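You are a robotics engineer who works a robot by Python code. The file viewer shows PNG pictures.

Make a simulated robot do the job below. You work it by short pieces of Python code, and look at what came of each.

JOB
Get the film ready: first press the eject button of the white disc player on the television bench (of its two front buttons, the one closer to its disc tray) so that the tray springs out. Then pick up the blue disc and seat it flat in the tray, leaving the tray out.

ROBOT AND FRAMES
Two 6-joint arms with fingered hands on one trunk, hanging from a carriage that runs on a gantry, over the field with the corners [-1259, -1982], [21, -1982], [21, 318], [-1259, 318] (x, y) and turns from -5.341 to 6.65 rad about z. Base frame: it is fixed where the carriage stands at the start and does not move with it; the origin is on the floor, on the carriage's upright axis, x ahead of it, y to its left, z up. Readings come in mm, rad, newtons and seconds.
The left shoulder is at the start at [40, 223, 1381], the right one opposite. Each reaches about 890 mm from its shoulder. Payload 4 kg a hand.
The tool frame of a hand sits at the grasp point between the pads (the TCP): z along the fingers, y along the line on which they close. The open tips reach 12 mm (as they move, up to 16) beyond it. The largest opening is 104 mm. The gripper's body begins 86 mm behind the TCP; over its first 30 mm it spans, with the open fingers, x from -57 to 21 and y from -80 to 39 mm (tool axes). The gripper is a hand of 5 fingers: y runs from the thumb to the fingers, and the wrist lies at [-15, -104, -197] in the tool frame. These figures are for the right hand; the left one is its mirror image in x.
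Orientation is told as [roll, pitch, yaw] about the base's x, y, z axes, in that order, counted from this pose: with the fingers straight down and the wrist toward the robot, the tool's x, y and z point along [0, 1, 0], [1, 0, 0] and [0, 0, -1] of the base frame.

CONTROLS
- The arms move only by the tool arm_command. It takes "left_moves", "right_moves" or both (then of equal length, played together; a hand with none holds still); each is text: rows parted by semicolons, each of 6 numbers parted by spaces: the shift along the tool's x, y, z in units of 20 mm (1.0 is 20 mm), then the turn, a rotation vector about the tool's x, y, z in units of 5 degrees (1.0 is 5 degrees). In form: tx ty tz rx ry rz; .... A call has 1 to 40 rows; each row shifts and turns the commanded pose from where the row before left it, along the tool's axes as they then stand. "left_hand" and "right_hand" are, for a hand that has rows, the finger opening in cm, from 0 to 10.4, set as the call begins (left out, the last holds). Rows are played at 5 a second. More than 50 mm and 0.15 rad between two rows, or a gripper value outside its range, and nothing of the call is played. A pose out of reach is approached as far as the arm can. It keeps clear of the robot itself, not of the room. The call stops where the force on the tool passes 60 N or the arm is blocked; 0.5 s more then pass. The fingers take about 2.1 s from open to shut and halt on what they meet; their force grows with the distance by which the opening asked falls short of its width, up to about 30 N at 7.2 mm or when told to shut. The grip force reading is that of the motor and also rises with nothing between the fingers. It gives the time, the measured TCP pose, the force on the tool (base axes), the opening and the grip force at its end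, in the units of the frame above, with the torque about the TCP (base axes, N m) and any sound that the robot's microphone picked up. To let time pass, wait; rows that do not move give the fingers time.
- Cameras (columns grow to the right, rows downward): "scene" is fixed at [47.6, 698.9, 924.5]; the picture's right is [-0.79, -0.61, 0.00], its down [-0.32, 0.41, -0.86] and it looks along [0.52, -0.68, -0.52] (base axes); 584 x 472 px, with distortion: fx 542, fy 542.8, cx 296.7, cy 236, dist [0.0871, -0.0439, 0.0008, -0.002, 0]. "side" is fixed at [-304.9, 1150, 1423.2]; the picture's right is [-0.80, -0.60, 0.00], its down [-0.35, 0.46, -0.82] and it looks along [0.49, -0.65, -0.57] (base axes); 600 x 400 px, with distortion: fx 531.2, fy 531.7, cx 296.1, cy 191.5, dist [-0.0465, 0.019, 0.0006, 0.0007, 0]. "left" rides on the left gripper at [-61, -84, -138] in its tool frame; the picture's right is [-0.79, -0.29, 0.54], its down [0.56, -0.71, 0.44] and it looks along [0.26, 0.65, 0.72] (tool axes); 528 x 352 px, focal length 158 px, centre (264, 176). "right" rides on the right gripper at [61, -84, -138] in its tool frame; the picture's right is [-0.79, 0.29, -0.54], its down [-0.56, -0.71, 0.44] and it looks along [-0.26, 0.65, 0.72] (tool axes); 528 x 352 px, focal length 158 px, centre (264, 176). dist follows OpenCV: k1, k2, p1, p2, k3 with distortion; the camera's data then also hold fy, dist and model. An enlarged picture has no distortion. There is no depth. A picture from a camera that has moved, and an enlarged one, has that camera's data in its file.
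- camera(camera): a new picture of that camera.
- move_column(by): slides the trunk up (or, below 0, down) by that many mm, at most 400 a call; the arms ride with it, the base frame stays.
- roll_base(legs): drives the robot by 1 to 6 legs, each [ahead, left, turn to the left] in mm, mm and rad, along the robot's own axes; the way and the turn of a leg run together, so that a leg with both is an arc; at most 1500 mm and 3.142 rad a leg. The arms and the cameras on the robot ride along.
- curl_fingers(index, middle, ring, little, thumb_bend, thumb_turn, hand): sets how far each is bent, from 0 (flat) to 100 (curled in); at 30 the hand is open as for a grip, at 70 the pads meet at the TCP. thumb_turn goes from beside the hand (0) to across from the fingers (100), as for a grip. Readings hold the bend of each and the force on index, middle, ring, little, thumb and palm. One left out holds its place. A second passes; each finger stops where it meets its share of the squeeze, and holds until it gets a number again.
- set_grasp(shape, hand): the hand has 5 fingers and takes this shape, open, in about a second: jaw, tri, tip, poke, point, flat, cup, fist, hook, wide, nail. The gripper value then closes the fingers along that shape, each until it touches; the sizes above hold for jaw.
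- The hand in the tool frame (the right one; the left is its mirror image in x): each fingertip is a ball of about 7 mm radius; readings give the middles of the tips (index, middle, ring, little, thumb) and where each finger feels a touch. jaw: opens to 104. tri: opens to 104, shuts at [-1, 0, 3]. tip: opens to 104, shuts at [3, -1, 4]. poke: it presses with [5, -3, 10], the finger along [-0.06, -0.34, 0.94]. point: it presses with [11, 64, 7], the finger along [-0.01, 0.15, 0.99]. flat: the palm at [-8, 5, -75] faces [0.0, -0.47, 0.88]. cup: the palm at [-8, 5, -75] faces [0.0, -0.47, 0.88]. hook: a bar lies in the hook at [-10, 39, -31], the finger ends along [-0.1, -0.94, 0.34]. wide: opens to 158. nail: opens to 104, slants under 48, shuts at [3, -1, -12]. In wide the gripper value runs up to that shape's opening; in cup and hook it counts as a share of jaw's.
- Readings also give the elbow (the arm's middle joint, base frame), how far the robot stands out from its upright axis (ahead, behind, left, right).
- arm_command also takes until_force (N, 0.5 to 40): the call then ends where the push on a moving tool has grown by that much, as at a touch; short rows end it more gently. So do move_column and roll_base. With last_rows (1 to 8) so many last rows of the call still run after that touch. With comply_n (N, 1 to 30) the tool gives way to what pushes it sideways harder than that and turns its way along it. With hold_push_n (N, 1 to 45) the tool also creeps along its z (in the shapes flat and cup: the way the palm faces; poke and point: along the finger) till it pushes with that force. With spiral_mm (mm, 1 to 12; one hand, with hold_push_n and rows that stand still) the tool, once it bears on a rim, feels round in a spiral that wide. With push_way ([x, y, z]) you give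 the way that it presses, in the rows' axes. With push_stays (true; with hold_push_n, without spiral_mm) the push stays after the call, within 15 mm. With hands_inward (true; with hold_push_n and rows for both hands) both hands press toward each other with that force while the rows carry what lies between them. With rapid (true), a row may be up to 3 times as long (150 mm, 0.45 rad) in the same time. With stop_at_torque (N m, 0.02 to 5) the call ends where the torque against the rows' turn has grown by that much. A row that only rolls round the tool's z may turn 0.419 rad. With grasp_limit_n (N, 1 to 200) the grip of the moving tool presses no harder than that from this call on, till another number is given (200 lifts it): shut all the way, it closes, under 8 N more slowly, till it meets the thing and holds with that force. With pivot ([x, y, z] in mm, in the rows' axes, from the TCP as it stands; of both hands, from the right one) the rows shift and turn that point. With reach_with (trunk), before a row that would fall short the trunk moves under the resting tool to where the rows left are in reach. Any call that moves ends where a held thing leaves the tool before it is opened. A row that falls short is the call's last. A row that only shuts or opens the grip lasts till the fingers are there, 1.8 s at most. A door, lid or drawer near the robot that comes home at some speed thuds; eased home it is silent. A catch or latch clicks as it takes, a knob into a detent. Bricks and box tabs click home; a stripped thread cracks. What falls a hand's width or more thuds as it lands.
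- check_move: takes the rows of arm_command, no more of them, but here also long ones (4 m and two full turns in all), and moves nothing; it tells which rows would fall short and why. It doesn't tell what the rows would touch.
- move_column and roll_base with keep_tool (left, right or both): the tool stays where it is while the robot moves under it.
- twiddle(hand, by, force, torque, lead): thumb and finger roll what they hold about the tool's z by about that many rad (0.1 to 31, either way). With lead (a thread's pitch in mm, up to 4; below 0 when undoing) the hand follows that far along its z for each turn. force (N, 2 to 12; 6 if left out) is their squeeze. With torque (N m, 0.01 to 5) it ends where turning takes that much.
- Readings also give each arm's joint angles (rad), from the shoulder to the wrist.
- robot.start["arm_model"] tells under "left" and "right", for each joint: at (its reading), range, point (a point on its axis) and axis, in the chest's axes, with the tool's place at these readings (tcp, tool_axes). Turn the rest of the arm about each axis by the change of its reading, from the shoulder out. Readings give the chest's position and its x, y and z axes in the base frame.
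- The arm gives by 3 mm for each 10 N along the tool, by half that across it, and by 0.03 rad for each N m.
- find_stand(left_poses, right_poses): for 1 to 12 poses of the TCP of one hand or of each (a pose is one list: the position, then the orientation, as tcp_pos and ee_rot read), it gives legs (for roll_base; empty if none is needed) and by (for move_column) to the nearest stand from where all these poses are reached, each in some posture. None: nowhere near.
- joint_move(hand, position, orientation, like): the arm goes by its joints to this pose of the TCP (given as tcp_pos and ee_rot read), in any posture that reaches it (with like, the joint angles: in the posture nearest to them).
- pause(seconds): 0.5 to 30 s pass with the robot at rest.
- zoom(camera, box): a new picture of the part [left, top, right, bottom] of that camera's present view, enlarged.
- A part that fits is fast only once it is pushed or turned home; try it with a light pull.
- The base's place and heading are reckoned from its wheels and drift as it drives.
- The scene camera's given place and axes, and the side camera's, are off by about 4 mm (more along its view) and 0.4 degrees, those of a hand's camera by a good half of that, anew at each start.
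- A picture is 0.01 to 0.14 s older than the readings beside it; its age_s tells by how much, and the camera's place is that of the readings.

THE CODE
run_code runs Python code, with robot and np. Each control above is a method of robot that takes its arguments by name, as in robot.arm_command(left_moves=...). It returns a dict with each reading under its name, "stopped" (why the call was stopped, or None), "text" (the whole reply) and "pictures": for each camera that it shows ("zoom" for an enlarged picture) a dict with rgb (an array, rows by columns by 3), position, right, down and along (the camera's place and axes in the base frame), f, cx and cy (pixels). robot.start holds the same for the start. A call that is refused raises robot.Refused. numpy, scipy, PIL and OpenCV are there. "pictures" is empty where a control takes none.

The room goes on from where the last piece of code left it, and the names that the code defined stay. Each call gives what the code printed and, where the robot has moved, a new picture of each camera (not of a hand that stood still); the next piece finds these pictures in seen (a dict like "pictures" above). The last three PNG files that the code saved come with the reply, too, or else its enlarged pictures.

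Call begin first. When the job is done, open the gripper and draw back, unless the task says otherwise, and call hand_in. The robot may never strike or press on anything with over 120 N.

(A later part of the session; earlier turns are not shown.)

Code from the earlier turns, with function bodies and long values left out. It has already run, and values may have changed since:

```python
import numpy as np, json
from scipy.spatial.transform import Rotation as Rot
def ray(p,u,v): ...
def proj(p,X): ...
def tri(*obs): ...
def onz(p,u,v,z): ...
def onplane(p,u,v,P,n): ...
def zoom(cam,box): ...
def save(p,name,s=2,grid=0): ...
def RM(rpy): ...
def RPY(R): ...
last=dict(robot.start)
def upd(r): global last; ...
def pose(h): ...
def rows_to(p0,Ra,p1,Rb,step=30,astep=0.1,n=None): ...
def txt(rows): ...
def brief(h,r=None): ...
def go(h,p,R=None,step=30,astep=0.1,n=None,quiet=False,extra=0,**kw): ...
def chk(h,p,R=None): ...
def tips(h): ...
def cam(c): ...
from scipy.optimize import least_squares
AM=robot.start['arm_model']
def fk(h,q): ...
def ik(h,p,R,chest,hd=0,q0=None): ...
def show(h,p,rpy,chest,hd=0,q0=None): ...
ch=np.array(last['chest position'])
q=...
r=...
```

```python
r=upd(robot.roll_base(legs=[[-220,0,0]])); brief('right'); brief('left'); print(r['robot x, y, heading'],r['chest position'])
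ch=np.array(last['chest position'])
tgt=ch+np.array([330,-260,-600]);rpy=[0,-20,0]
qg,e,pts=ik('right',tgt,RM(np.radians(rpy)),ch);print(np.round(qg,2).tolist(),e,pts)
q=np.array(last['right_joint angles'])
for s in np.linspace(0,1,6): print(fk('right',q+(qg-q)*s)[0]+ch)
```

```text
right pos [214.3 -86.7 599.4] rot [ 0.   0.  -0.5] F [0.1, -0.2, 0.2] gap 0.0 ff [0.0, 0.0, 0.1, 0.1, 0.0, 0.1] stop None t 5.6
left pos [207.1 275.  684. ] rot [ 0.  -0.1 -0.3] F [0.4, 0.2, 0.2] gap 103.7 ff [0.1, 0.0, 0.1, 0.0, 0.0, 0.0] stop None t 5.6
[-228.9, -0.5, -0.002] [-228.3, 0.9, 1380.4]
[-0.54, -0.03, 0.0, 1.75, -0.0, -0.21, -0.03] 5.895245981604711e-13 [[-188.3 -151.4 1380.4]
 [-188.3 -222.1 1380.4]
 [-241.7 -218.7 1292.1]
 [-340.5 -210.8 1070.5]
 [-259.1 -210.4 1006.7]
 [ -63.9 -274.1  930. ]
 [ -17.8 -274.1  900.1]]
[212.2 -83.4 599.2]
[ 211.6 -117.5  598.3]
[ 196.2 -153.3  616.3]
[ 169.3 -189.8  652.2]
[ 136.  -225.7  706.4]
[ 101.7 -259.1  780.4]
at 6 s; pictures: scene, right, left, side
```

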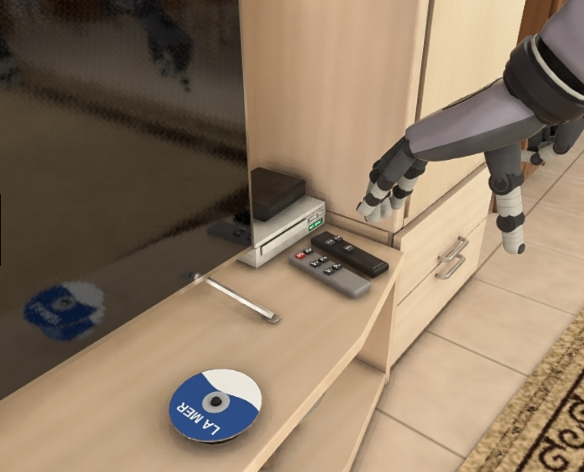

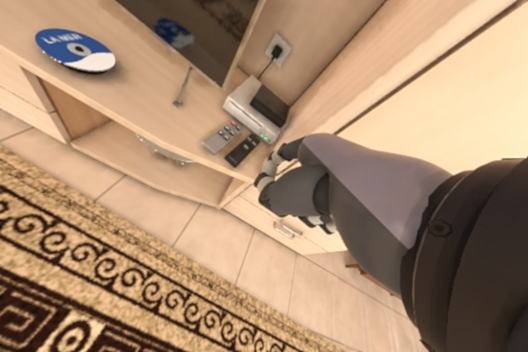

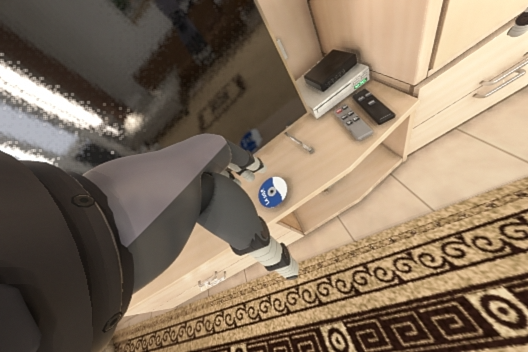

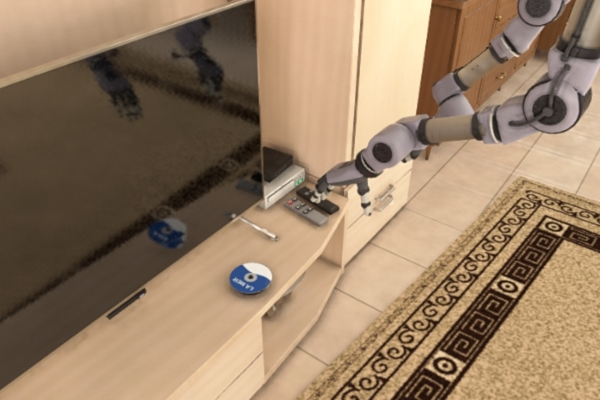

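```python
tgt=ch+np.array([260,-270,-580]);rpy=[0,0,0]
qg,e,pts=ik('right',tgt,RM(np.radians(rpy)),ch);print(np.round(qg,2).tolist(),e,pts[3])
r=upd(robot.joint_move(hand='right',position=tgt.tolist(),orientation=[0,0,0],like=qg.tolist())); brief('right'); print(r['right_joint angles'])
tl=ch+np.array([420,300,-420])
show('left',tl,[0,0,0],ch)
r=chk('left',tl,[0,0,0])
if 'every row' in r['text']:
    r=go('left',tl,[0,0,0]); print(r['text'])
```

```text
[-0.64, -0.0, 0.0, 2.02, -0.0, -0.73, -0.0] 2.5925342746449955e-13 [-370.  -221.4 1086.7]
right pos [  31.9 -269.5  799.5] rot [0.3 0.1 0.1] F [0.0, -0.5, -0.7] gap 0.0 ff [0.0, 0.1, 0.0, 0.0, 0.1, 0.1] stop None t 8.9
[-0.642, -0.005, 0.0, 2.021, 0.012, -0.733, -0.017]
left [191.7 300.9 960.4] [0, 0, 0] q -0.14 0.16 0.00 2.19 0.11 -1.40 0.09 err 0.0 elbow [-204.7  277.7 1039.6] wrist [  87.3  315.8 1157.6]
every row is in reach
left fingertips at the last pose, as now bent (base frame): [[250.0, 290.0, 957.0], [251.0, 311.0, 956.0], [251.0, 332.0, 960.0], [248.0, 356.0, 978.0], [133.0, 301.0, 958.0]]
left pos [193.7 304.2 958.4] rot [ 0.  -0.1 -0.3] F [0.1, -0.8, -0.6] gap 103.7 ff [0.0, 0.0, 0.0, 0.1, 0.0, 0.1] stop None t 11.6
t: 11.6
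left_tcp_pos: [193.7, 304.2, 958.4]
left_ee_rot: [0.0, -0.001, -0.006]
left_force: [0.1, -0.8, -0.6]
left_torque: [-0.02, 0.04, 0.0]
left_finger_gap: 103.7
left_grasp_force: 0.0
left_shape: jaw
left_bend: [30.0, 30.0, 30.0, 30.0, 30.0, 98.0]
left_finger forces: [0.0, 0.0, 0.0, 0.1, 0.0, 0.1]
left_fingertips: [[-10.9, 57.9, 3.6], [10.2, 58.8, 4.3], [31.3, 60.0, 0.5], [55.2, 55.1, -17.2], [0.4, -58.3, 1.6]]
left_joint angles: [-0.147, 0.187, 0.0, 2.187, 0.131, -1.386, 0.108]
left_elbow: [-204.2, 284.1, 1040.0]
right_tcp_pos: [31.6, -270.0, 799.6]
right_ee_rot: [0.005, 0.001, 0.003]
right_force: [0.2, 0.2, 0.4]
right_torque: [-0.01, -0.01, 0.02]
right_finger_gap: 0.0
right_grasp_force: 0.2
right_shape: point
right_bend: [29.0, 100.0, 100.0, 100.0, 98.0, 88.0]
right_finger forces: [0.1, 0.1, 0.0, 0.1, 0.0, 0.1]
right_fingertips: [[11.2, 63.1, 0.0], [-9.5, -7.6, -56.6], [-26.5, -9.8, -63.2], [-41.7, -12.2, -67.1], [17.3, 31.5, -27.1]]
right_joint angles: [-0.642, -0.002, 0.0, 2.023, 0.014, -0.733, -0.017]
right_elbow: [-369.7, -220.4, 1086.8]
left joints allow a turn about the tool's z of: [1.745, -0.873]
trunk travel left (down, up): [-554.0, 246.0]
robot x, y, heading: [-229.3, -0.5, -0.002]
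stands out: [495.0, 204.0, 368.0, 330.0]
chest position: [-228.4, 0.8, 1380.1]
chest axes: [[1.0, -0.007, 0.0], [0.007, 1.0, 0.0], [0.0, 0.0, 1.0]]
at 12 s; pictures: scene, right, left, side
```

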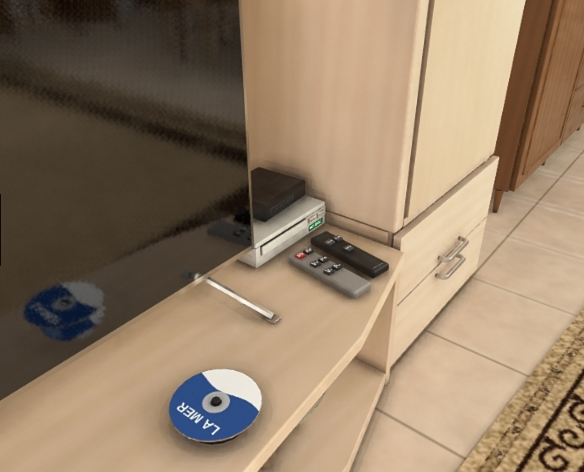

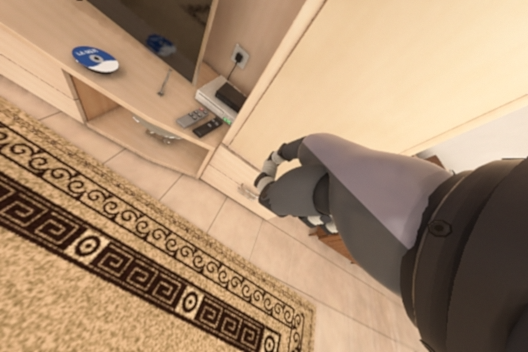

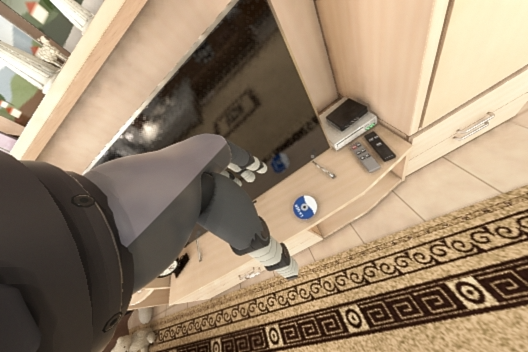

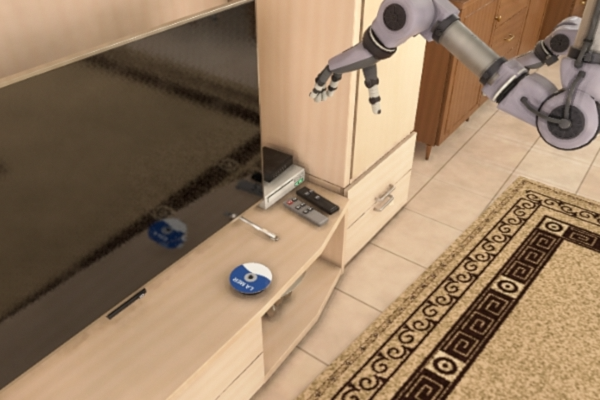

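```python
r=upd(robot.move_column(by=-400)); brief('left'); brief('right')
r=upd(robot.roll_base(legs=[[0,-160,0],[225,0,0]])); print(r['text'])
```

```text
left pos [194.  302.6 559.1] rot [ 0.  -0.1 -0.3] F [0.2, -1.0, 0.5] gap 103.7 ff [0.0, 0.0, 0.1, 0.1, 0.0, 0.1] stop None t 16.9
right pos [  30.9 -269.2  401.2] rot [0.3 0.1 0.2] F [0.0, 0.0, 0.1] gap 0.0 ff [0.0, 0.1, 0.1, 0.0, 0.0, 0.0] stop None t 16.9
t: 20.0
left_tcp_pos: [422.0, 139.7, 559.3]
left_ee_rot: [0.001, -0.002, -0.004]
left_force: [0.1, -0.6, 0.2]
left_torque: [0.03, 0.01, 0.03]
left_finger_gap: 103.7
left_grasp_force: 0.1
left_shape: jaw
left_bend: [30.0, 30.0, 30.0, 30.0, 30.0, 98.0]
left_finger forces: [0.0, 0.1, 0.0, 0.0, 0.0, 0.1]
left_fingertips: [[-10.9, 57.9, 3.6], [10.2, 58.8, 4.3], [31.3, 60.0, 0.5], [55.2, 55.1, -17.2], [0.4, -58.3, 1.6]]
left_joint angles: [-0.147, 0.183, 0.0, 2.18, 0.129, -1.381, 0.106]
left_elbow: [20.9, 121.4, 644.4]
right_tcp_pos: [259.3, -431.8, 401.7]
right_ee_rot: [0.003, -0.003, 0.004]
right_force: [0.0, 0.4, -0.3]
right_torque: [-0.05, -0.02, 0.03]
right_finger_gap: 0.0
right_grasp_force: 0.1
right_shape: point
right_bend: [29.0, 100.0, 100.0, 100.0, 98.0, 88.0]
right_finger forces: [0.0, 0.0, 0.0, 0.0, 0.0, 0.0]
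right_fingertips: [[11.2, 63.1, 0.0], [-9.5, -7.6, -56.6], [-26.5, -9.8, -63.2], [-41.7, -12.2, -67.1], [17.3, 31.5, -27.1]]
right_joint angles: [-0.641, -0.005, 0.0, 2.016, 0.009, -0.73, -0.019]
right_elbow: [-144.6, -385.7, 687.7]
trunk travel left (down, up): [-155.0, 645.0]
robot x, y, heading: [-2.8, -166.9, -0.0]
stands out: [497.0, 202.0, 368.0, 330.0]
chest position: [0.2, -162.8, 983.1]
chest axes: [[1.0, -0.0047, 0.0008], [0.0047, 1.0, 0.0001], [-0.0008, -0.0001, 1.0]]
at 20 s; pictures: scene, right, left, side
```

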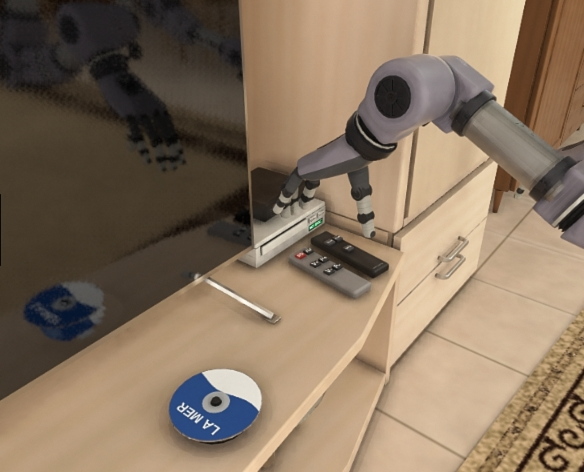

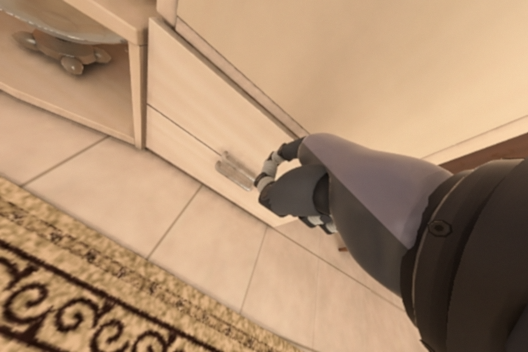

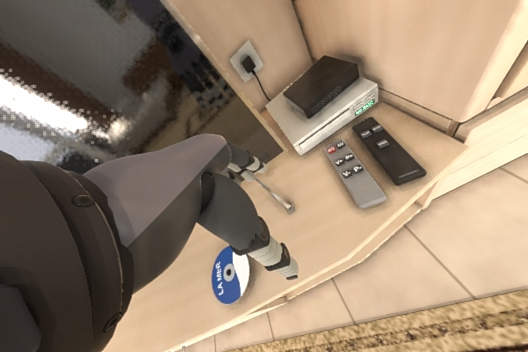

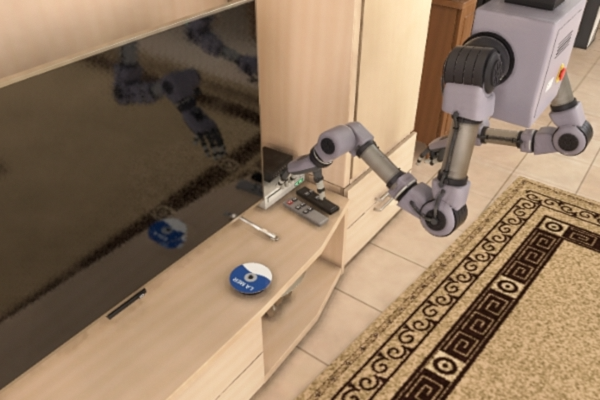

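```python
r=upd(robot.set_grasp(shape='point',hand='left')); print(r['left_fingertips'])
def zat(c,X,half,p=None):
    p=p or cam(c)
    u,v=proj(p,X)[0]
    H,W=p['rgb'].shape[:2]
    hw=half*W/H
    l=np.clip(u-hw,0,W-2*hw);t=np.clip(v-half,0,H-2*half)
    z=zoom(c,[l,t,l+2*hw,t+2*half])
    z['tcp']=pose(c) if c in('left','right') else None
    return z
V={}
V[1]=zat('left',[590,-40,375],55)
r=go('left',[490,80,440],[0,0,0]); V[2]=zat('left',[590,-40,375],75)
r=go('left',[450,10,440],[0,0,-15]); V[3]=zat('left',[590,-40,375],75)
for k in (1,2,3): save(V[k],f'v{k}.png',2)
```

```text
[[-10.7, 63.1, 0.7], [10.0, -6.6, -55.8], [25.9, -10.6, -57.5], [42.0, -11.6, -59.4], [-18.2, 33.3, -27.0]]
left pos [491.1  79.1 440. ] rot [ 0.   0.1 -0.3] F [0.5, 0.3, -0.1] gap 0.0 ff [0.1, 0.0, 0.1, 0.0, 0.0, 0.0] stop None t 23.5
left pos [454.7  18.9 440. ] rot [  0.3  -0.1 -13. ] F [0.3, 0.4, 0.0] gap 0.0 ff [0.0, 0.0, 0.0, 0.0, 0.0, 0.0] stop None t 24.5
at 24 s; pictures: scene, left, side, v1.png, v2.png, v3.png
```

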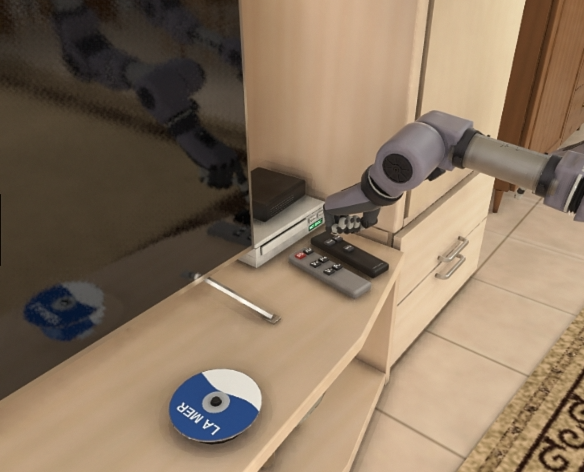

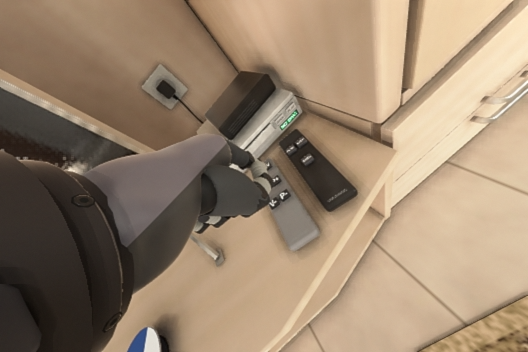

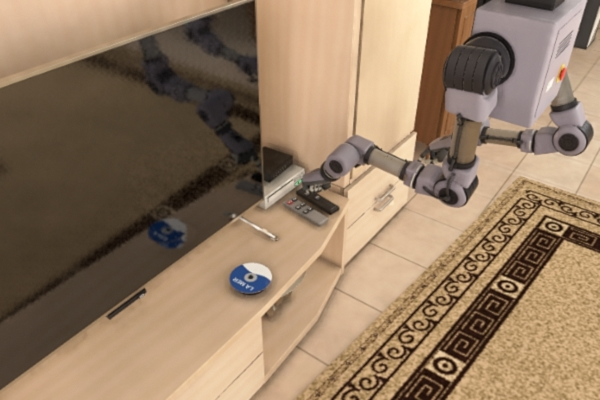

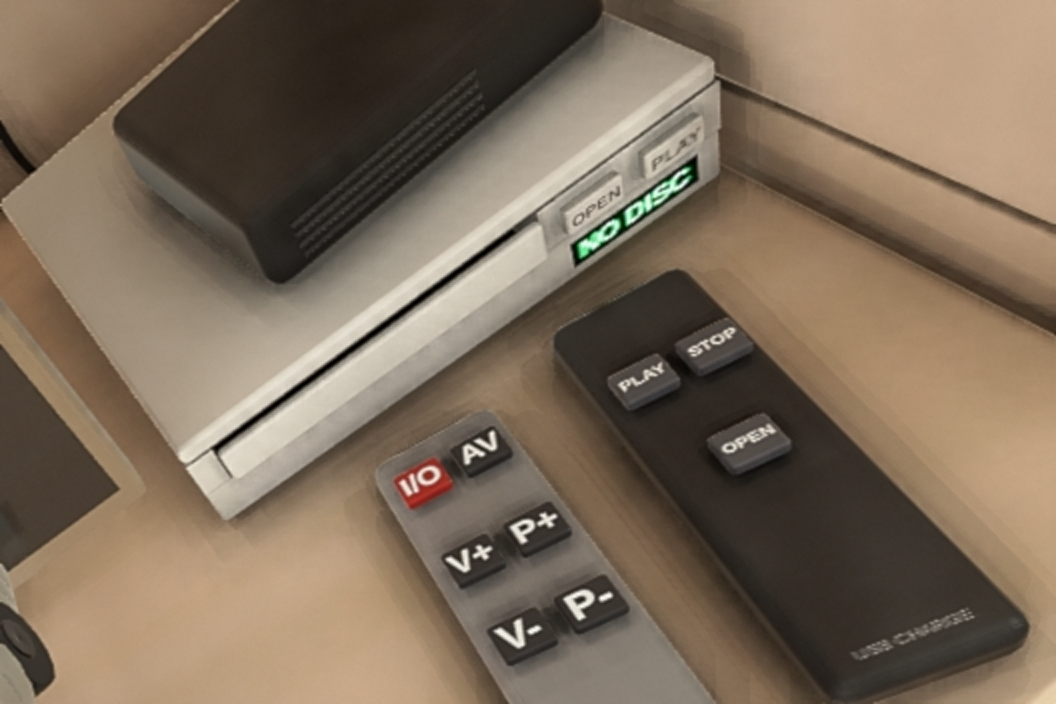

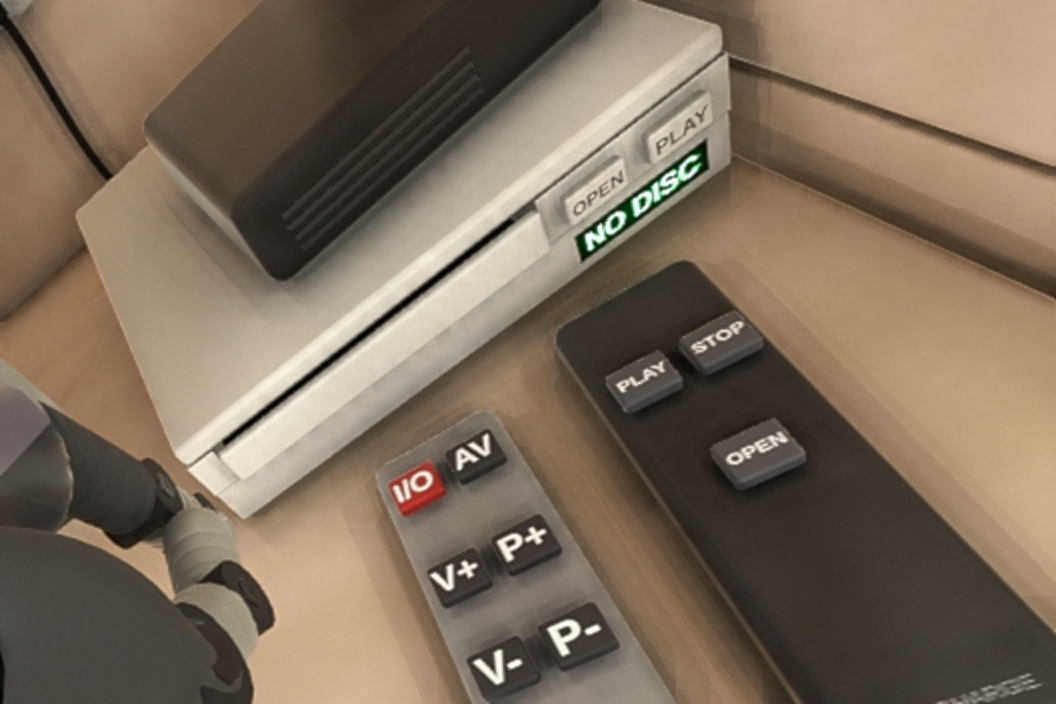

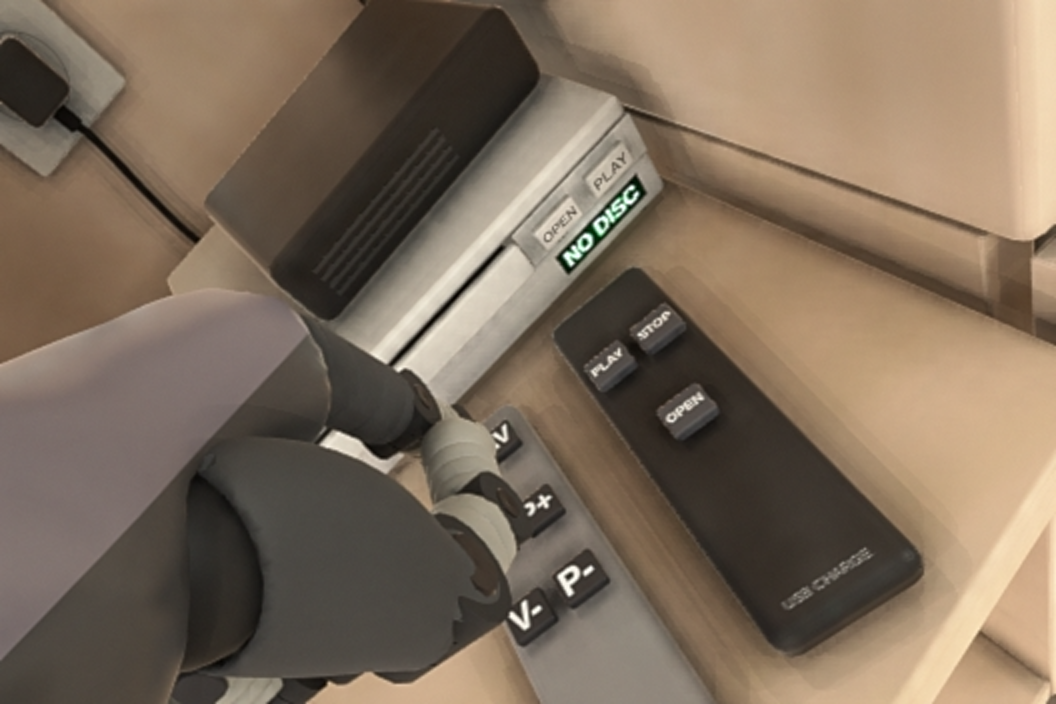

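```python
print([l for l in r['text'].split('\n') if 'reach' in l or 'short' in l or 'joint' in l])
def T(*obs): # coordinates in 2x saved pictures
    return tri(*[(V[k],(u-.5)/2,(v-.5)/2) for k,u,v in obs])
print('OPEN',T((1,597,206),(2,598,193),(3,560,225)))
print('PLAY',T((1,676,150),(2,682,131),(3,610,172)))
print('disp LL',T((1,577,267),(2,584,263),(3,569,275)))
print('disp UR',T((1,696,156),(2,706,139),(3,636,174)))
print('rem OPEN',T((1,748,437),(2,756,449),(3,684,408)))
print('rem PLAY',T((1,642,379),(2,641,378),(3,607,362)))
print('P-',T((1,588,603),(2,574,636),(3,577,578)))
print('bot right',T((1,719,172),(2,730,162),(3,663,190)))
print('bot left',T((1,227,520),(2,244,518)))
print('top right',T((1,713,60),(2,720,28),(3,616,97)))
r=chk('left',[500,110,450],[0,0,-50])
r=go('left',[500,110,450],[0,0,-50]); V[4]=zat('left',[590,-40,375],70); save(V[4],'v4.png',2)
```

```text
['left_joint angles: [-0.07, -0.204, 0.0, 1.756, -0.03, -1.056, -0.298]', "left hand out of reach, approached as far as the arm can: row 3 (row 3: the arm would meet the robot's body; short by 11.0 mm and 0.035 rad)", 'right_joint angles: [-0.641, -0.005, 0.0, 2.016, 0.009, -0.73, -0.019]', "left joints allow a turn about the tool's z of: [2.094, 0.0]"]
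OPEN (array([618.1, -86.5, 389.9]), array([0.6, 0.4, 0.6]))
PLAY (array([ 616.7, -114.9,  390.9]), array([0.7, 0.5, 0.5]))
disp LL (array([621.4, -78.1, 364.8]), array([0.7, 0.7, 0.4]))
disp UR (array([ 622.4, -126. ,  376.3]), array([0.5, 0.5, 0.4]))
rem OPEN (array([514. , -59.2, 378.5]), array([0.7, 0.4, 0.4]))
rem PLAY (array([555.1, -55.6, 376.7]), array([0.3, 0.4, 0.2]))
P- (array([497.1,   5.3, 374.9]), array([0.4, 0.5, 0.1]))
bot right (array([ 622.9, -134. ,  360.2]), array([1.4, 0.5, 1.6]))
bot left (array([627.8,  79.8, 354.9]), array([0.1, 0.1]))
top right (array([ 624.7, -134.7,  407.9]), array([0.7, 0.6, 0.5]))
every row is in reach
left fingertips at the last pose, as now bent (base frame): [[530.0, 58.0, 447.0], [504.0, 122.0, 507.0], [514.0, 135.0, 513.0], [526.0, 146.0, 517.0], [507.0, 75.0, 477.0]]
left pos [500.2 111.  449.4] rot [ -0.3  -0.3 -50.1] F [0.9, 0.4, 0.3] gap 0.0 ff [0.0, 0.0, 0.0, 0.1, 0.1, 0.1] stop None t 26.3
at 26 s; pictures: scene, left, side, v4.png
```

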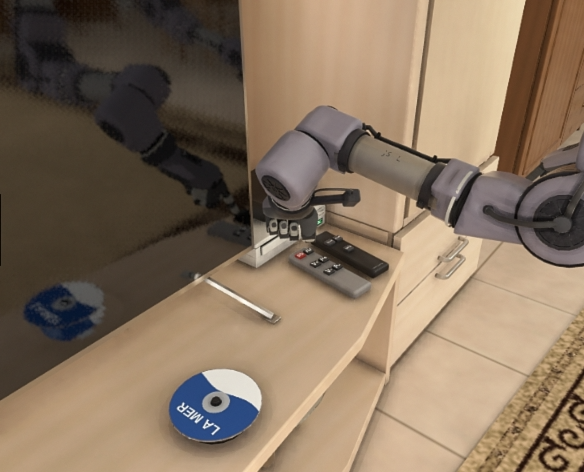

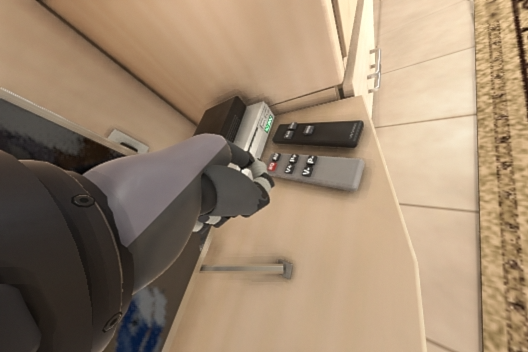

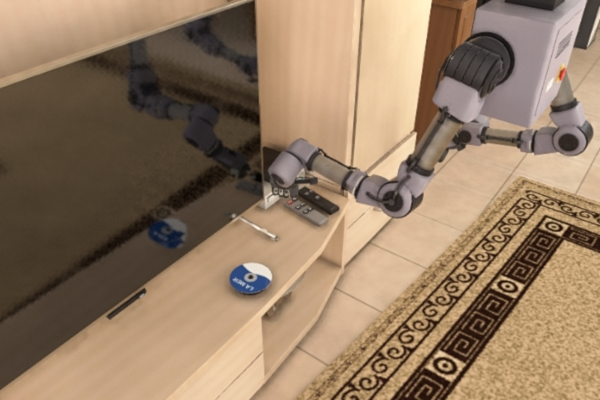

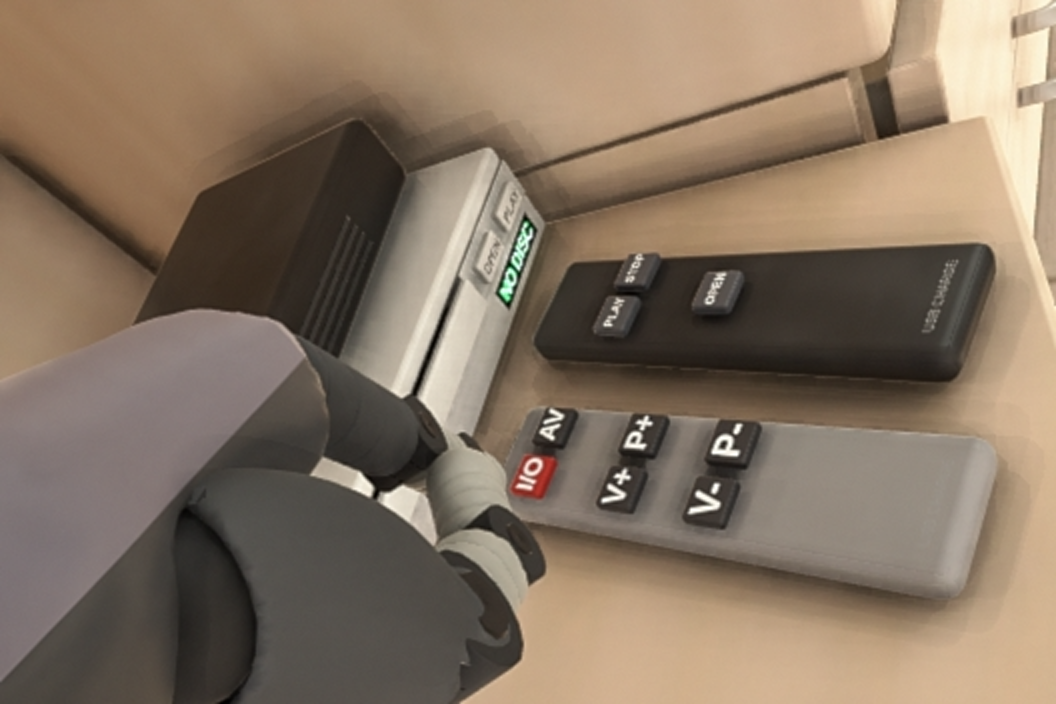

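```python
OBS={'OPEN':[(1,597,206),(2,598,193),(3,560,225),(4,492,259)],
'PLAY':[(1,676,150),(2,682,131),(3,610,172),(4,512,207)],
'dLL':[(1,577,267),(2,584,263),(3,569,275),(4,506,311)],
'dUR':[(1,696,156),(2,706,139),(3,636,174),(4,527,215)],
'rOPEN':[(1,748,437),(2,756,449),(3,684,408),(4,715,289)],
'rPLAY':[(1,642,379),(2,641,378),(3,607,362),(4,613,313)],
'rSTOP':[(1,712,341),(2,718,337),(3,654,326),(4,635,269)],
'P-':[(1,588,603),(2,574,636),(3,577,578),(4,731,443)],
'V-':[(1,518,634),(2,499,667),(3,526,616),(4,707,500)],
'IO':[(1,419,480),(2,413,487),(4,531,475)],
'trayR':[(1,537,212),(2,535,203),(3,511,236),(4,461,277)]}
def corr(p,c):
    q=dict(p);B=np.stack([p['right'],p['down'],p['along']],1)
    Bn=B@Rot.from_rotvec(c[3:6]).as_matrix()
    q['position']=p['position']+B@c[:3];q['right'],q['down'],q['along']=Bn.T
    return q
def BA(OBS):
    names=list(OBS);X0=[T(*OBS[n])[0] for n in names]
    def res(x):
        c=x[:6];out=[c[:3]/2.5,c[3:]/np.radians(.3)]
        for i,n in enumerate(names):
            X=x[6+3*i:9+3*i]
            for k,u,v in OBS[n]:
                o,d=ray(corr(V[k],c),(u-.5)/2,(v-.5)/2)
                out.append(((X-o)-d*((X-o)@d))/0.6)
        return np.concatenate(out)
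    s=least_squares(res,np.r_[np.zeros(6),np.ravel(X0)],x_scale=np.r_[np.ones(3),np.ones(3)*.003,np.ones(3*len(names))])
    print('cam',s.x[:3],np.round(np.degrees(s.x[3:6]),2).tolist(),'rms',np.sqrt(np.mean(s.fun[6:]**2))*.6)
    for i,n in enumerate(names): print(n,s.x[6+3*i:9+3*i],'raw',X0[i],T(*OBS[n])[1])
    return s.x[:6]
CL=BA(OBS)
print('wardrobe low line',T((1,719,76),(2,730,56)), onz(V[4],988/2,117/2,357), onz(V[4],548/2,222/2,357), onz(V[4],872/2,138/2,357))
print('wardrobe corner',T((3,1047,238),(4,880,57)))
```

```text
cam [-0.8 -0.8  0.7] [-0.03, 0.13, 0.27] rms 0.31188805878162784
OPEN [618.3 -86.9 389.1] raw [619.3 -87.  388.7] [0.6 0.5 0.7 0.4]
PLAY [ 616.3 -115.1  390.4] raw [ 617.5 -115.3  390.1] [0.7 0.5 0.6 0.5]
dLL [622.8 -78.8 363.5] raw [623.8 -78.8 363. ] [0.4 1.2 0.7 1.2]
dUR [ 621.7 -126.1  375.7] raw [ 622.9 -126.4  375.3] [0.8 0.6 0.5 1.2]
rOPEN [514.8 -59.5 377.2] raw [515.1 -59.7 376.7] [0.7 0.5 0.4 0.2]
rPLAY [555.1 -55.6 376.8] raw [555.6 -55.8 376.3] [0.2 0.5 0.2 0.4]
rSTOP [551.4 -76.8 377. ] raw [551.9 -77.  376.5] [0.7 0.5 0.6 0.2]
P- [497.    5.4 375.9] raw [496.9   5.3 375.3] [0.4 0.5 0.1 0.2]
V- [500.4  26.5 376.4] raw [500.2  26.4 375.8] [0.7 0.7 0.3 0.5]
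IO [571.2  16.3 376.8] raw [572.1  16.2 375.6] [1.  0.7 0.4]
trayR [622.  -68.8 399.7] raw [623.  -68.7 399.3] [1.3 0.6 0.5 1. ]
wardrobe low line (array([ 648.6, -154.8,  376.3]), array([0.1, 0.1])) [ 437.5 -136.5  357. ] [ 623.9 -138.3  357. ] [ 475.7 -140.5  357. ]
wardrobe corner (array([ 470.2, -156.8,  377.2]), array([1.4, 1.4]))
at 26 s; pictures: none, as the robot has not moved
```

```python
def TC(*obs): return tri(*[(corr(V[k],CL),(u-.5)/2,(v-.5)/2) for k,u,v in obs])
print('tray TL',TC((1,218,456),(2,219,453)),'BL',TC((1,232,480),(2,241,482)))
print('tray BR',TC((1,547,255),(2,550,250),(3,534,270)))
P0=np.array([622,-69,390.]);n=np.array([1,-0.03,0])
for nm,k,u,v in [('TL',2,219,453),('BL',2,241,482),('BR',2,550,250),('TR',2,535,216),('btnTL',2,566,203),('btnBR',2,627,190),('btnBL',2,574,228),('btnTR',2,623,161)]:
    print(nm,onplane(corr(V[k],CL),u/2,v/2,P0-(np.array([3.5,0,0]) if 'btn' in nm else 0),n))
r=go('left',[490,60,480],[0,15,-20])
r=upd(robot.curl_fingers(index=5,hand='left')); print(r['left_fingertips'],r['left_bend'])
Zs=zoom('scene',[230,110,400,250])
```

```text
tray TL (array([626.9,  67.6, 392.2]), array([0.8, 0.8])) BL (array([626.5,  68.8, 374.7]), array([0.3, 0.3]))
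tray BR (array([618.3, -67.1, 382.7]), array([0.6, 0.8, 0.3]))
TL [626.1  66.9 393.5]
BL [626.1  68.9 374.3]
BR [622.  -69.1 377.9]
TR [622.  -67.7 394.4]
btnTL [618.3 -76.6 393.9]
btnBR [617.7 -96.2 382.6]
btnBL [618.3 -77.1 382.8]
btnTR [617.7 -96.6 393.8]
left pos [489.7  60.1 479.9] rot [  0.4  15.  -19.7] F [-0.3, 0.4, 0.0] gap 0.0 ff [0.0, 0.0, 0.1, 0.0, 0.0, 0.0] stop None t 28.1
[[-14.1, 83.8, -12.2], [10.3, -7.2, -56.9], [25.4, -10.3, -63.2], [42.6, -11.2, -66.5], [-18.3, 31.3, -27.6]] [11.0, 100.0, 100.0, 100.0, 98.0, 88.0]
at 29 s; pictures: scene, left, side, 049_zoom.png
```

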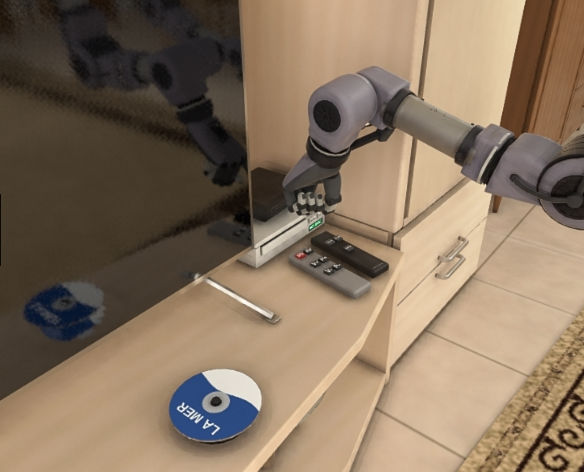

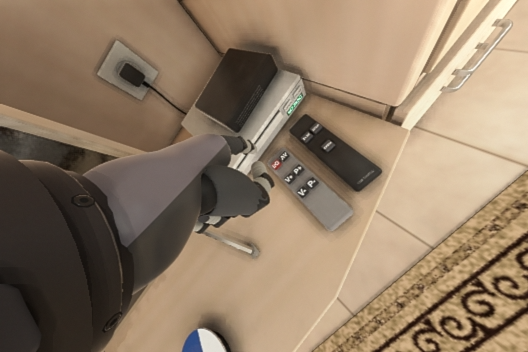

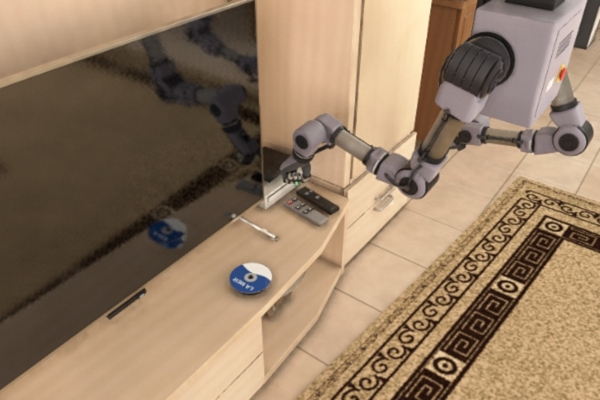

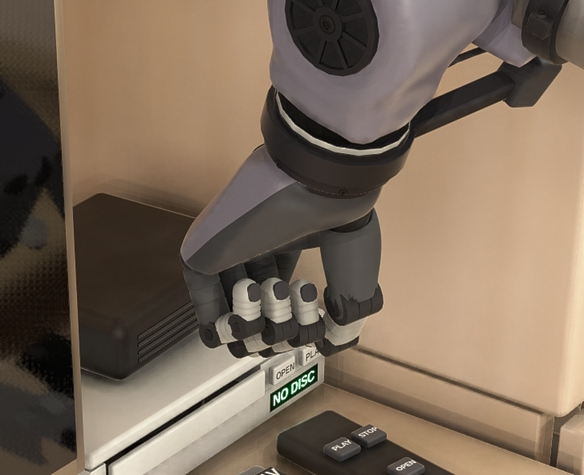

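```python
ch=np.array(last['chest position'])
for p,rpy in [([500,60,440],[0,-55,-15]),([500,80,430],[0,-60,-20]),([500,60,440],[0,-45,-15])]:
    show('left',p,rpy,ch,0,last['left_joint angles']); r=chk('left',p,rpy)
```

```text
left [500, 60, 440] [0, -55, -15] q -0.12 0.27 0.00 1.30 2.72 -0.54 -2.50 err 0.0 elbow [ 28.1 150.8 648.8] wrist [290.  131.7 467.6]
every row is in reach
left fingertips at the last pose, as now bent (base frame): [[534.0, 36.0, 516.0], [455.0, 82.0, 467.0], [452.0, 99.0, 468.0], [453.0, 116.0, 470.0], [492.0, 43.0, 482.0]]
left [500, 80, 430] [0, -60, -20] q -0.03 0.31 0.00 1.05 2.75 -0.82 -2.50 err 0.0 elbow [ 60.3 164.7 653.4] wrist [295.6 170.3 438.2]
every row is in reach
left fingertips at the last pose, as now bent (base frame): [[526.0, 55.0, 509.0], [454.0, 107.0, 453.0], [454.0, 124.0, 453.0], [455.0, 140.0, 454.0], [487.0, 65.0, 471.0]]
left [500, 60, 440] [0, -45, -15] q -0.19 0.20 0.00 1.60 1.82 -0.25 -1.66 err 0.0 elbow [  7.1 128.3 644.8] wrist [297.9 129.6 505.6]
every row is in reach
left fingertips at the last pose, as now bent (base frame): [[546.0, 33.0, 508.0], [460.0, 81.0, 476.0], [458.0, 98.0, 478.0], [458.0, 114.0, 480.0], [499.0, 41.0, 481.0]]
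at 29 s; pictures: scene, side
```

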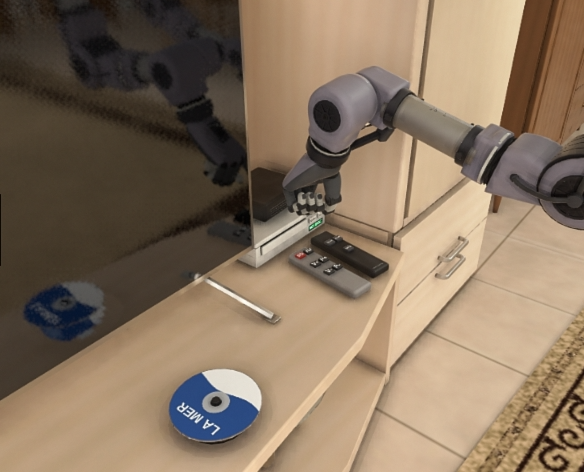

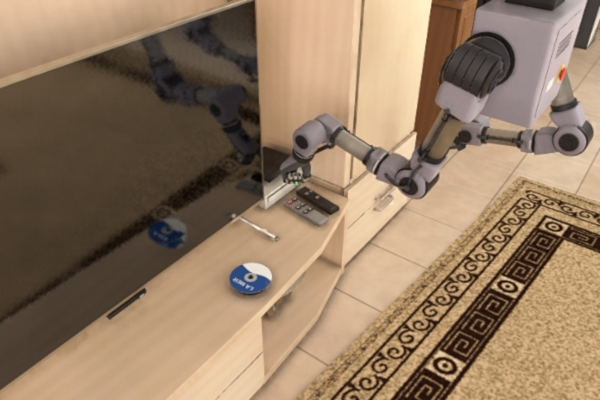

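```python
p=[280,-190,265];rpy=[0,0,25]
show('right',p,rpy,ch,0,last['right_joint angles']); r=chk('right',p,rpy)
if 'every row' in r['text']:
    r=go('right',p,rpy)
    V['r1']=zat('right',[590,-10,380],32); save(V['r1'],'r1.png',2); print(V['r1']['position'],V['r1']['f'])
```

```text
right [280, -190, 265] [0, 0, 25] q -0.34 -0.40 0.00 1.32 0.13 -0.43 -0.78 err 11.8 elbow [ -36.9 -251.2  673.1] wrist [ 193.1 -263.4  454.7]
right hand would fall short: row 2, 3, 4, 5, 6, 7 (row 2: the arm would meet the robot's body; short by 12.0 mm and 0.017 rad; another posture of the arm reaches the last pose; with reach_with the robot looks for a place from which the rows are in reach)
right fingertips at the last pose, as now bent (base frame): [[332.0, -154.0, 265.0], [277.0, -203.0, 322.0], [281.0, -218.0, 328.0], [286.0, -234.0, 332.0], [300.0, -161.0, 292.0]]
at 29 s; pictures: scene, side
```

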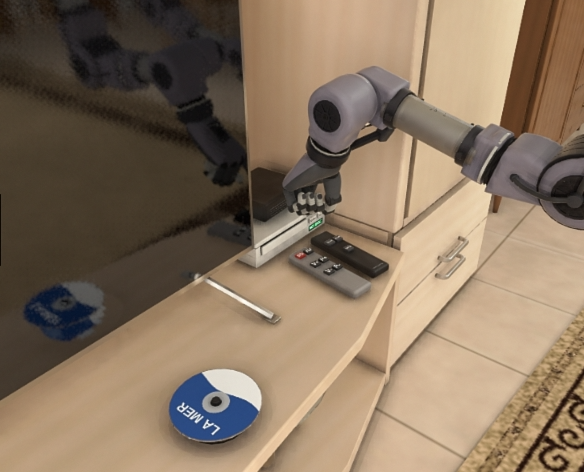

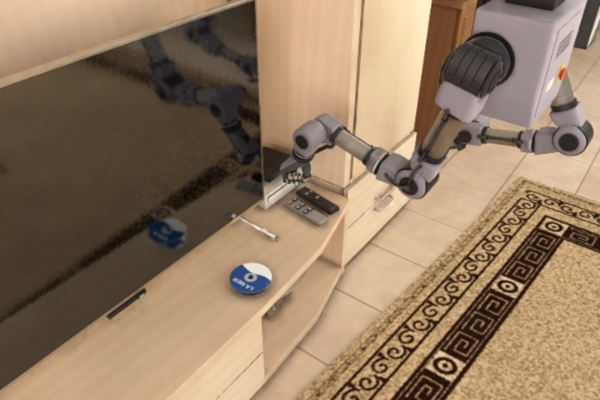

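```python
for p,rpy in [([290,-260,255],[0,0,25]),([290,-290,255],[0,0,25]),([290,-320,255],[0,0,20])]:
    show('right',p,rpy,ch,0,last['right_joint angles']); r=chk('right',p,rpy)
    if 'every row' in r['text']:
        r=go('right',p,rpy)
        V['r1']=zat('right',[590,-10,380],30); save(V['r1'],'r1.png',2); print(V['r1']['position'],V['r1']['f'])
        break
```

```text
right [290, -260, 255] [0, 0, 25] q -0.33 -0.29 0.00 1.35 0.18 -0.47 -0.74 err 0.0 elbow [ -37.4 -288.8  659.5] wrist [ 201.7 -317.7  452.2]
right hand would fall short: row 3, 4, 5, 6 (row 3: the arm would meet the robot's body; short by 12.0 mm and 0.017 rad; another posture of the arm reaches the last pose; with reach_with the robot looks for a place from which the rows are in reach)
right fingertips at the last pose, as now bent (base frame): [[342.0, -224.0, 255.0], [287.0, -273.0, 312.0], [292.0, -288.0, 318.0], [296.0, -304.0, 322.0], [310.0, -231.0, 282.0]]
right [290, -290, 255] [0, 0, 25] q -0.33 -0.22 0.00 1.39 0.26 -0.50 -0.76 err 0.0 elbow [ -41.1 -310.9  654.5] wrist [ 201.7 -347.7  452.2]
right hand would fall short: row 4, 5 (row 4: the arm would meet the robot's body; short by 15.0 mm and 0.035 rad; another posture of the arm reaches the last pose; with reach_with the robot looks for a place from which the rows are in reach)
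right fingertips at the last pose, as now bent (base frame): [[342.0, -254.0, 255.0], [288.0, -303.0, 312.0], [292.0, -318.0, 318.0], [297.0, -334.0, 322.0], [310.0, -261.0, 282.0]]
right [290, -320, 255] [0, 0, 20] q -0.34 -0.17 0.00 1.40 0.24 -0.47 -0.64 err 0.0 elbow [ -46.2 -326.7  652.6] wrist [ 197.  -369.8  452.2]
every row is in reach
right fingertips at the last pose, as now bent (base frame): [[345.0, -289.0, 255.0], [287.0, -332.0, 312.0], [289.0, -348.0, 318.0], [293.0, -364.0, 322.0], [313.0, -293.0, 282.0]]
right pos [ 287.9 -320.1  254.7] rot [-0.2  0.  20.1] F [-0.3, 0.5, 0.6] gap 0.0 ff [0.0, 0.0, 0.0, 0.0, 0.0, 0.0] stop None t 31.3
[ 188.5 -291.1  392.3] 925.7
at 31 s; pictures: scene, right, left, side, r1.png
```

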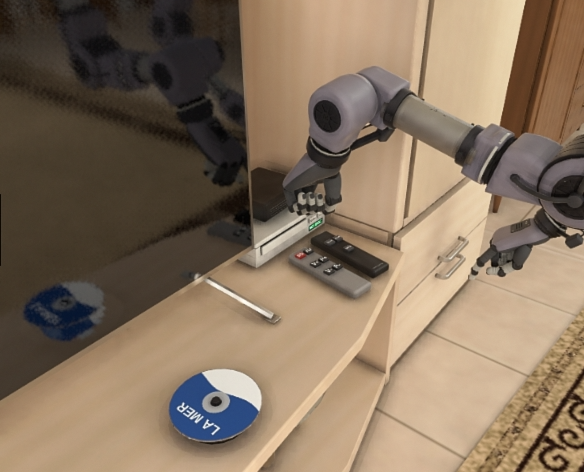

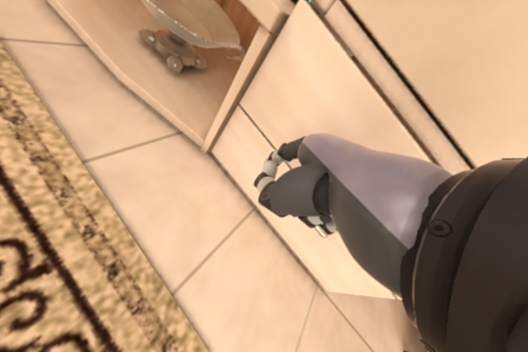

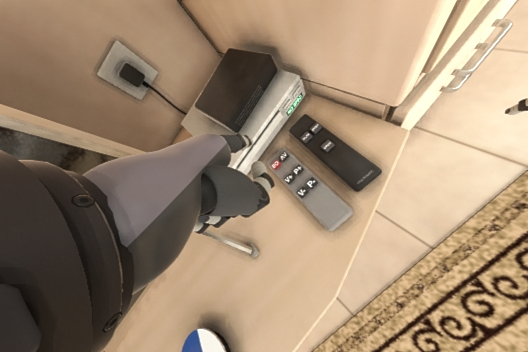

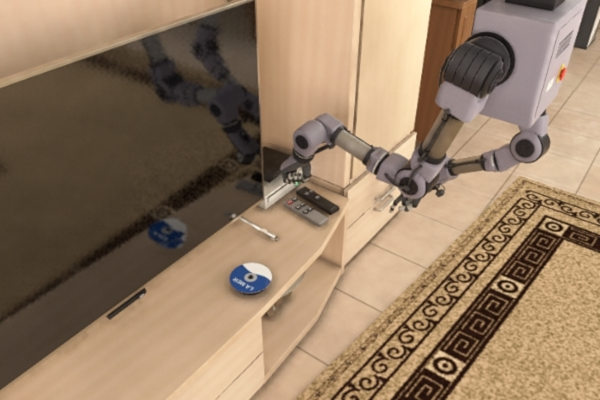

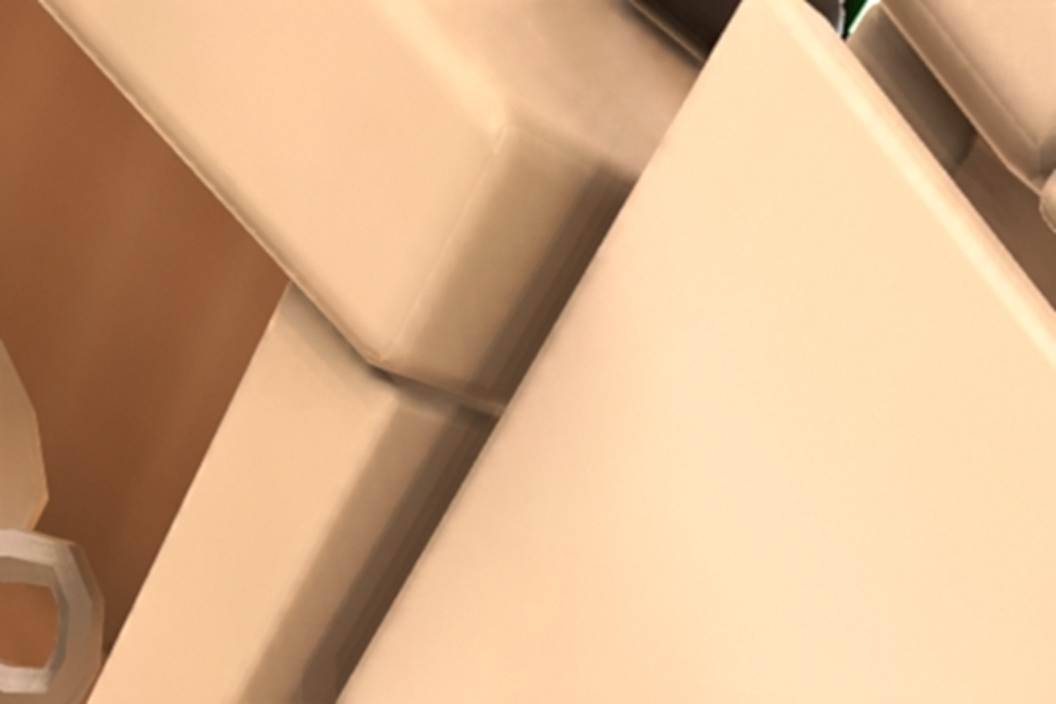

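```python
for p,rpy in [([310,-270,277],[0,-15,30]),([310,-285,277],[0,-15,30]),([310,-305,277],[0,-15,25])]:
    show('right',p,rpy,ch,0,last['right_joint angles']); r=chk('right',p,rpy)
    if 'every row' in r['text']:
        r=go('right',p,rpy)
        V['r1']=zat('right',[590,-10,380],30); save(V['r1'],'r1.png',2); print(V['r1']['position'],V['r1']['f'])
        break
```

```text
right [310, -270, 277] [0, -15, 30] q -0.36 -0.15 0.00 1.47 0.85 -0.47 -1.29 err 0.0 elbow [ -53.3 -334.5  653.2] wrist [ 185.9 -358.9  440.5]
every row is in reach
right fingertips at the last pose, as now bent (base frame): [[359.0, -231.0, 294.0], [298.0, -290.0, 331.0], [302.0, -306.0, 336.0], [308.0, -322.0, 339.0], [323.0, -244.0, 312.0]]
right pos [ 311.9 -270.4  277.5] rot [ -0.1 -15.   30.2] F [-0.4, -0.2, 0.0] gap 0.0 ff [0.1, 0.0, 0.0, 0.0, 0.1, 0.0] stop None t 32.7
[ 180.5 -274.5  389.1] 925.7
at 33 s; pictures: scene, right, side, r1.png
```

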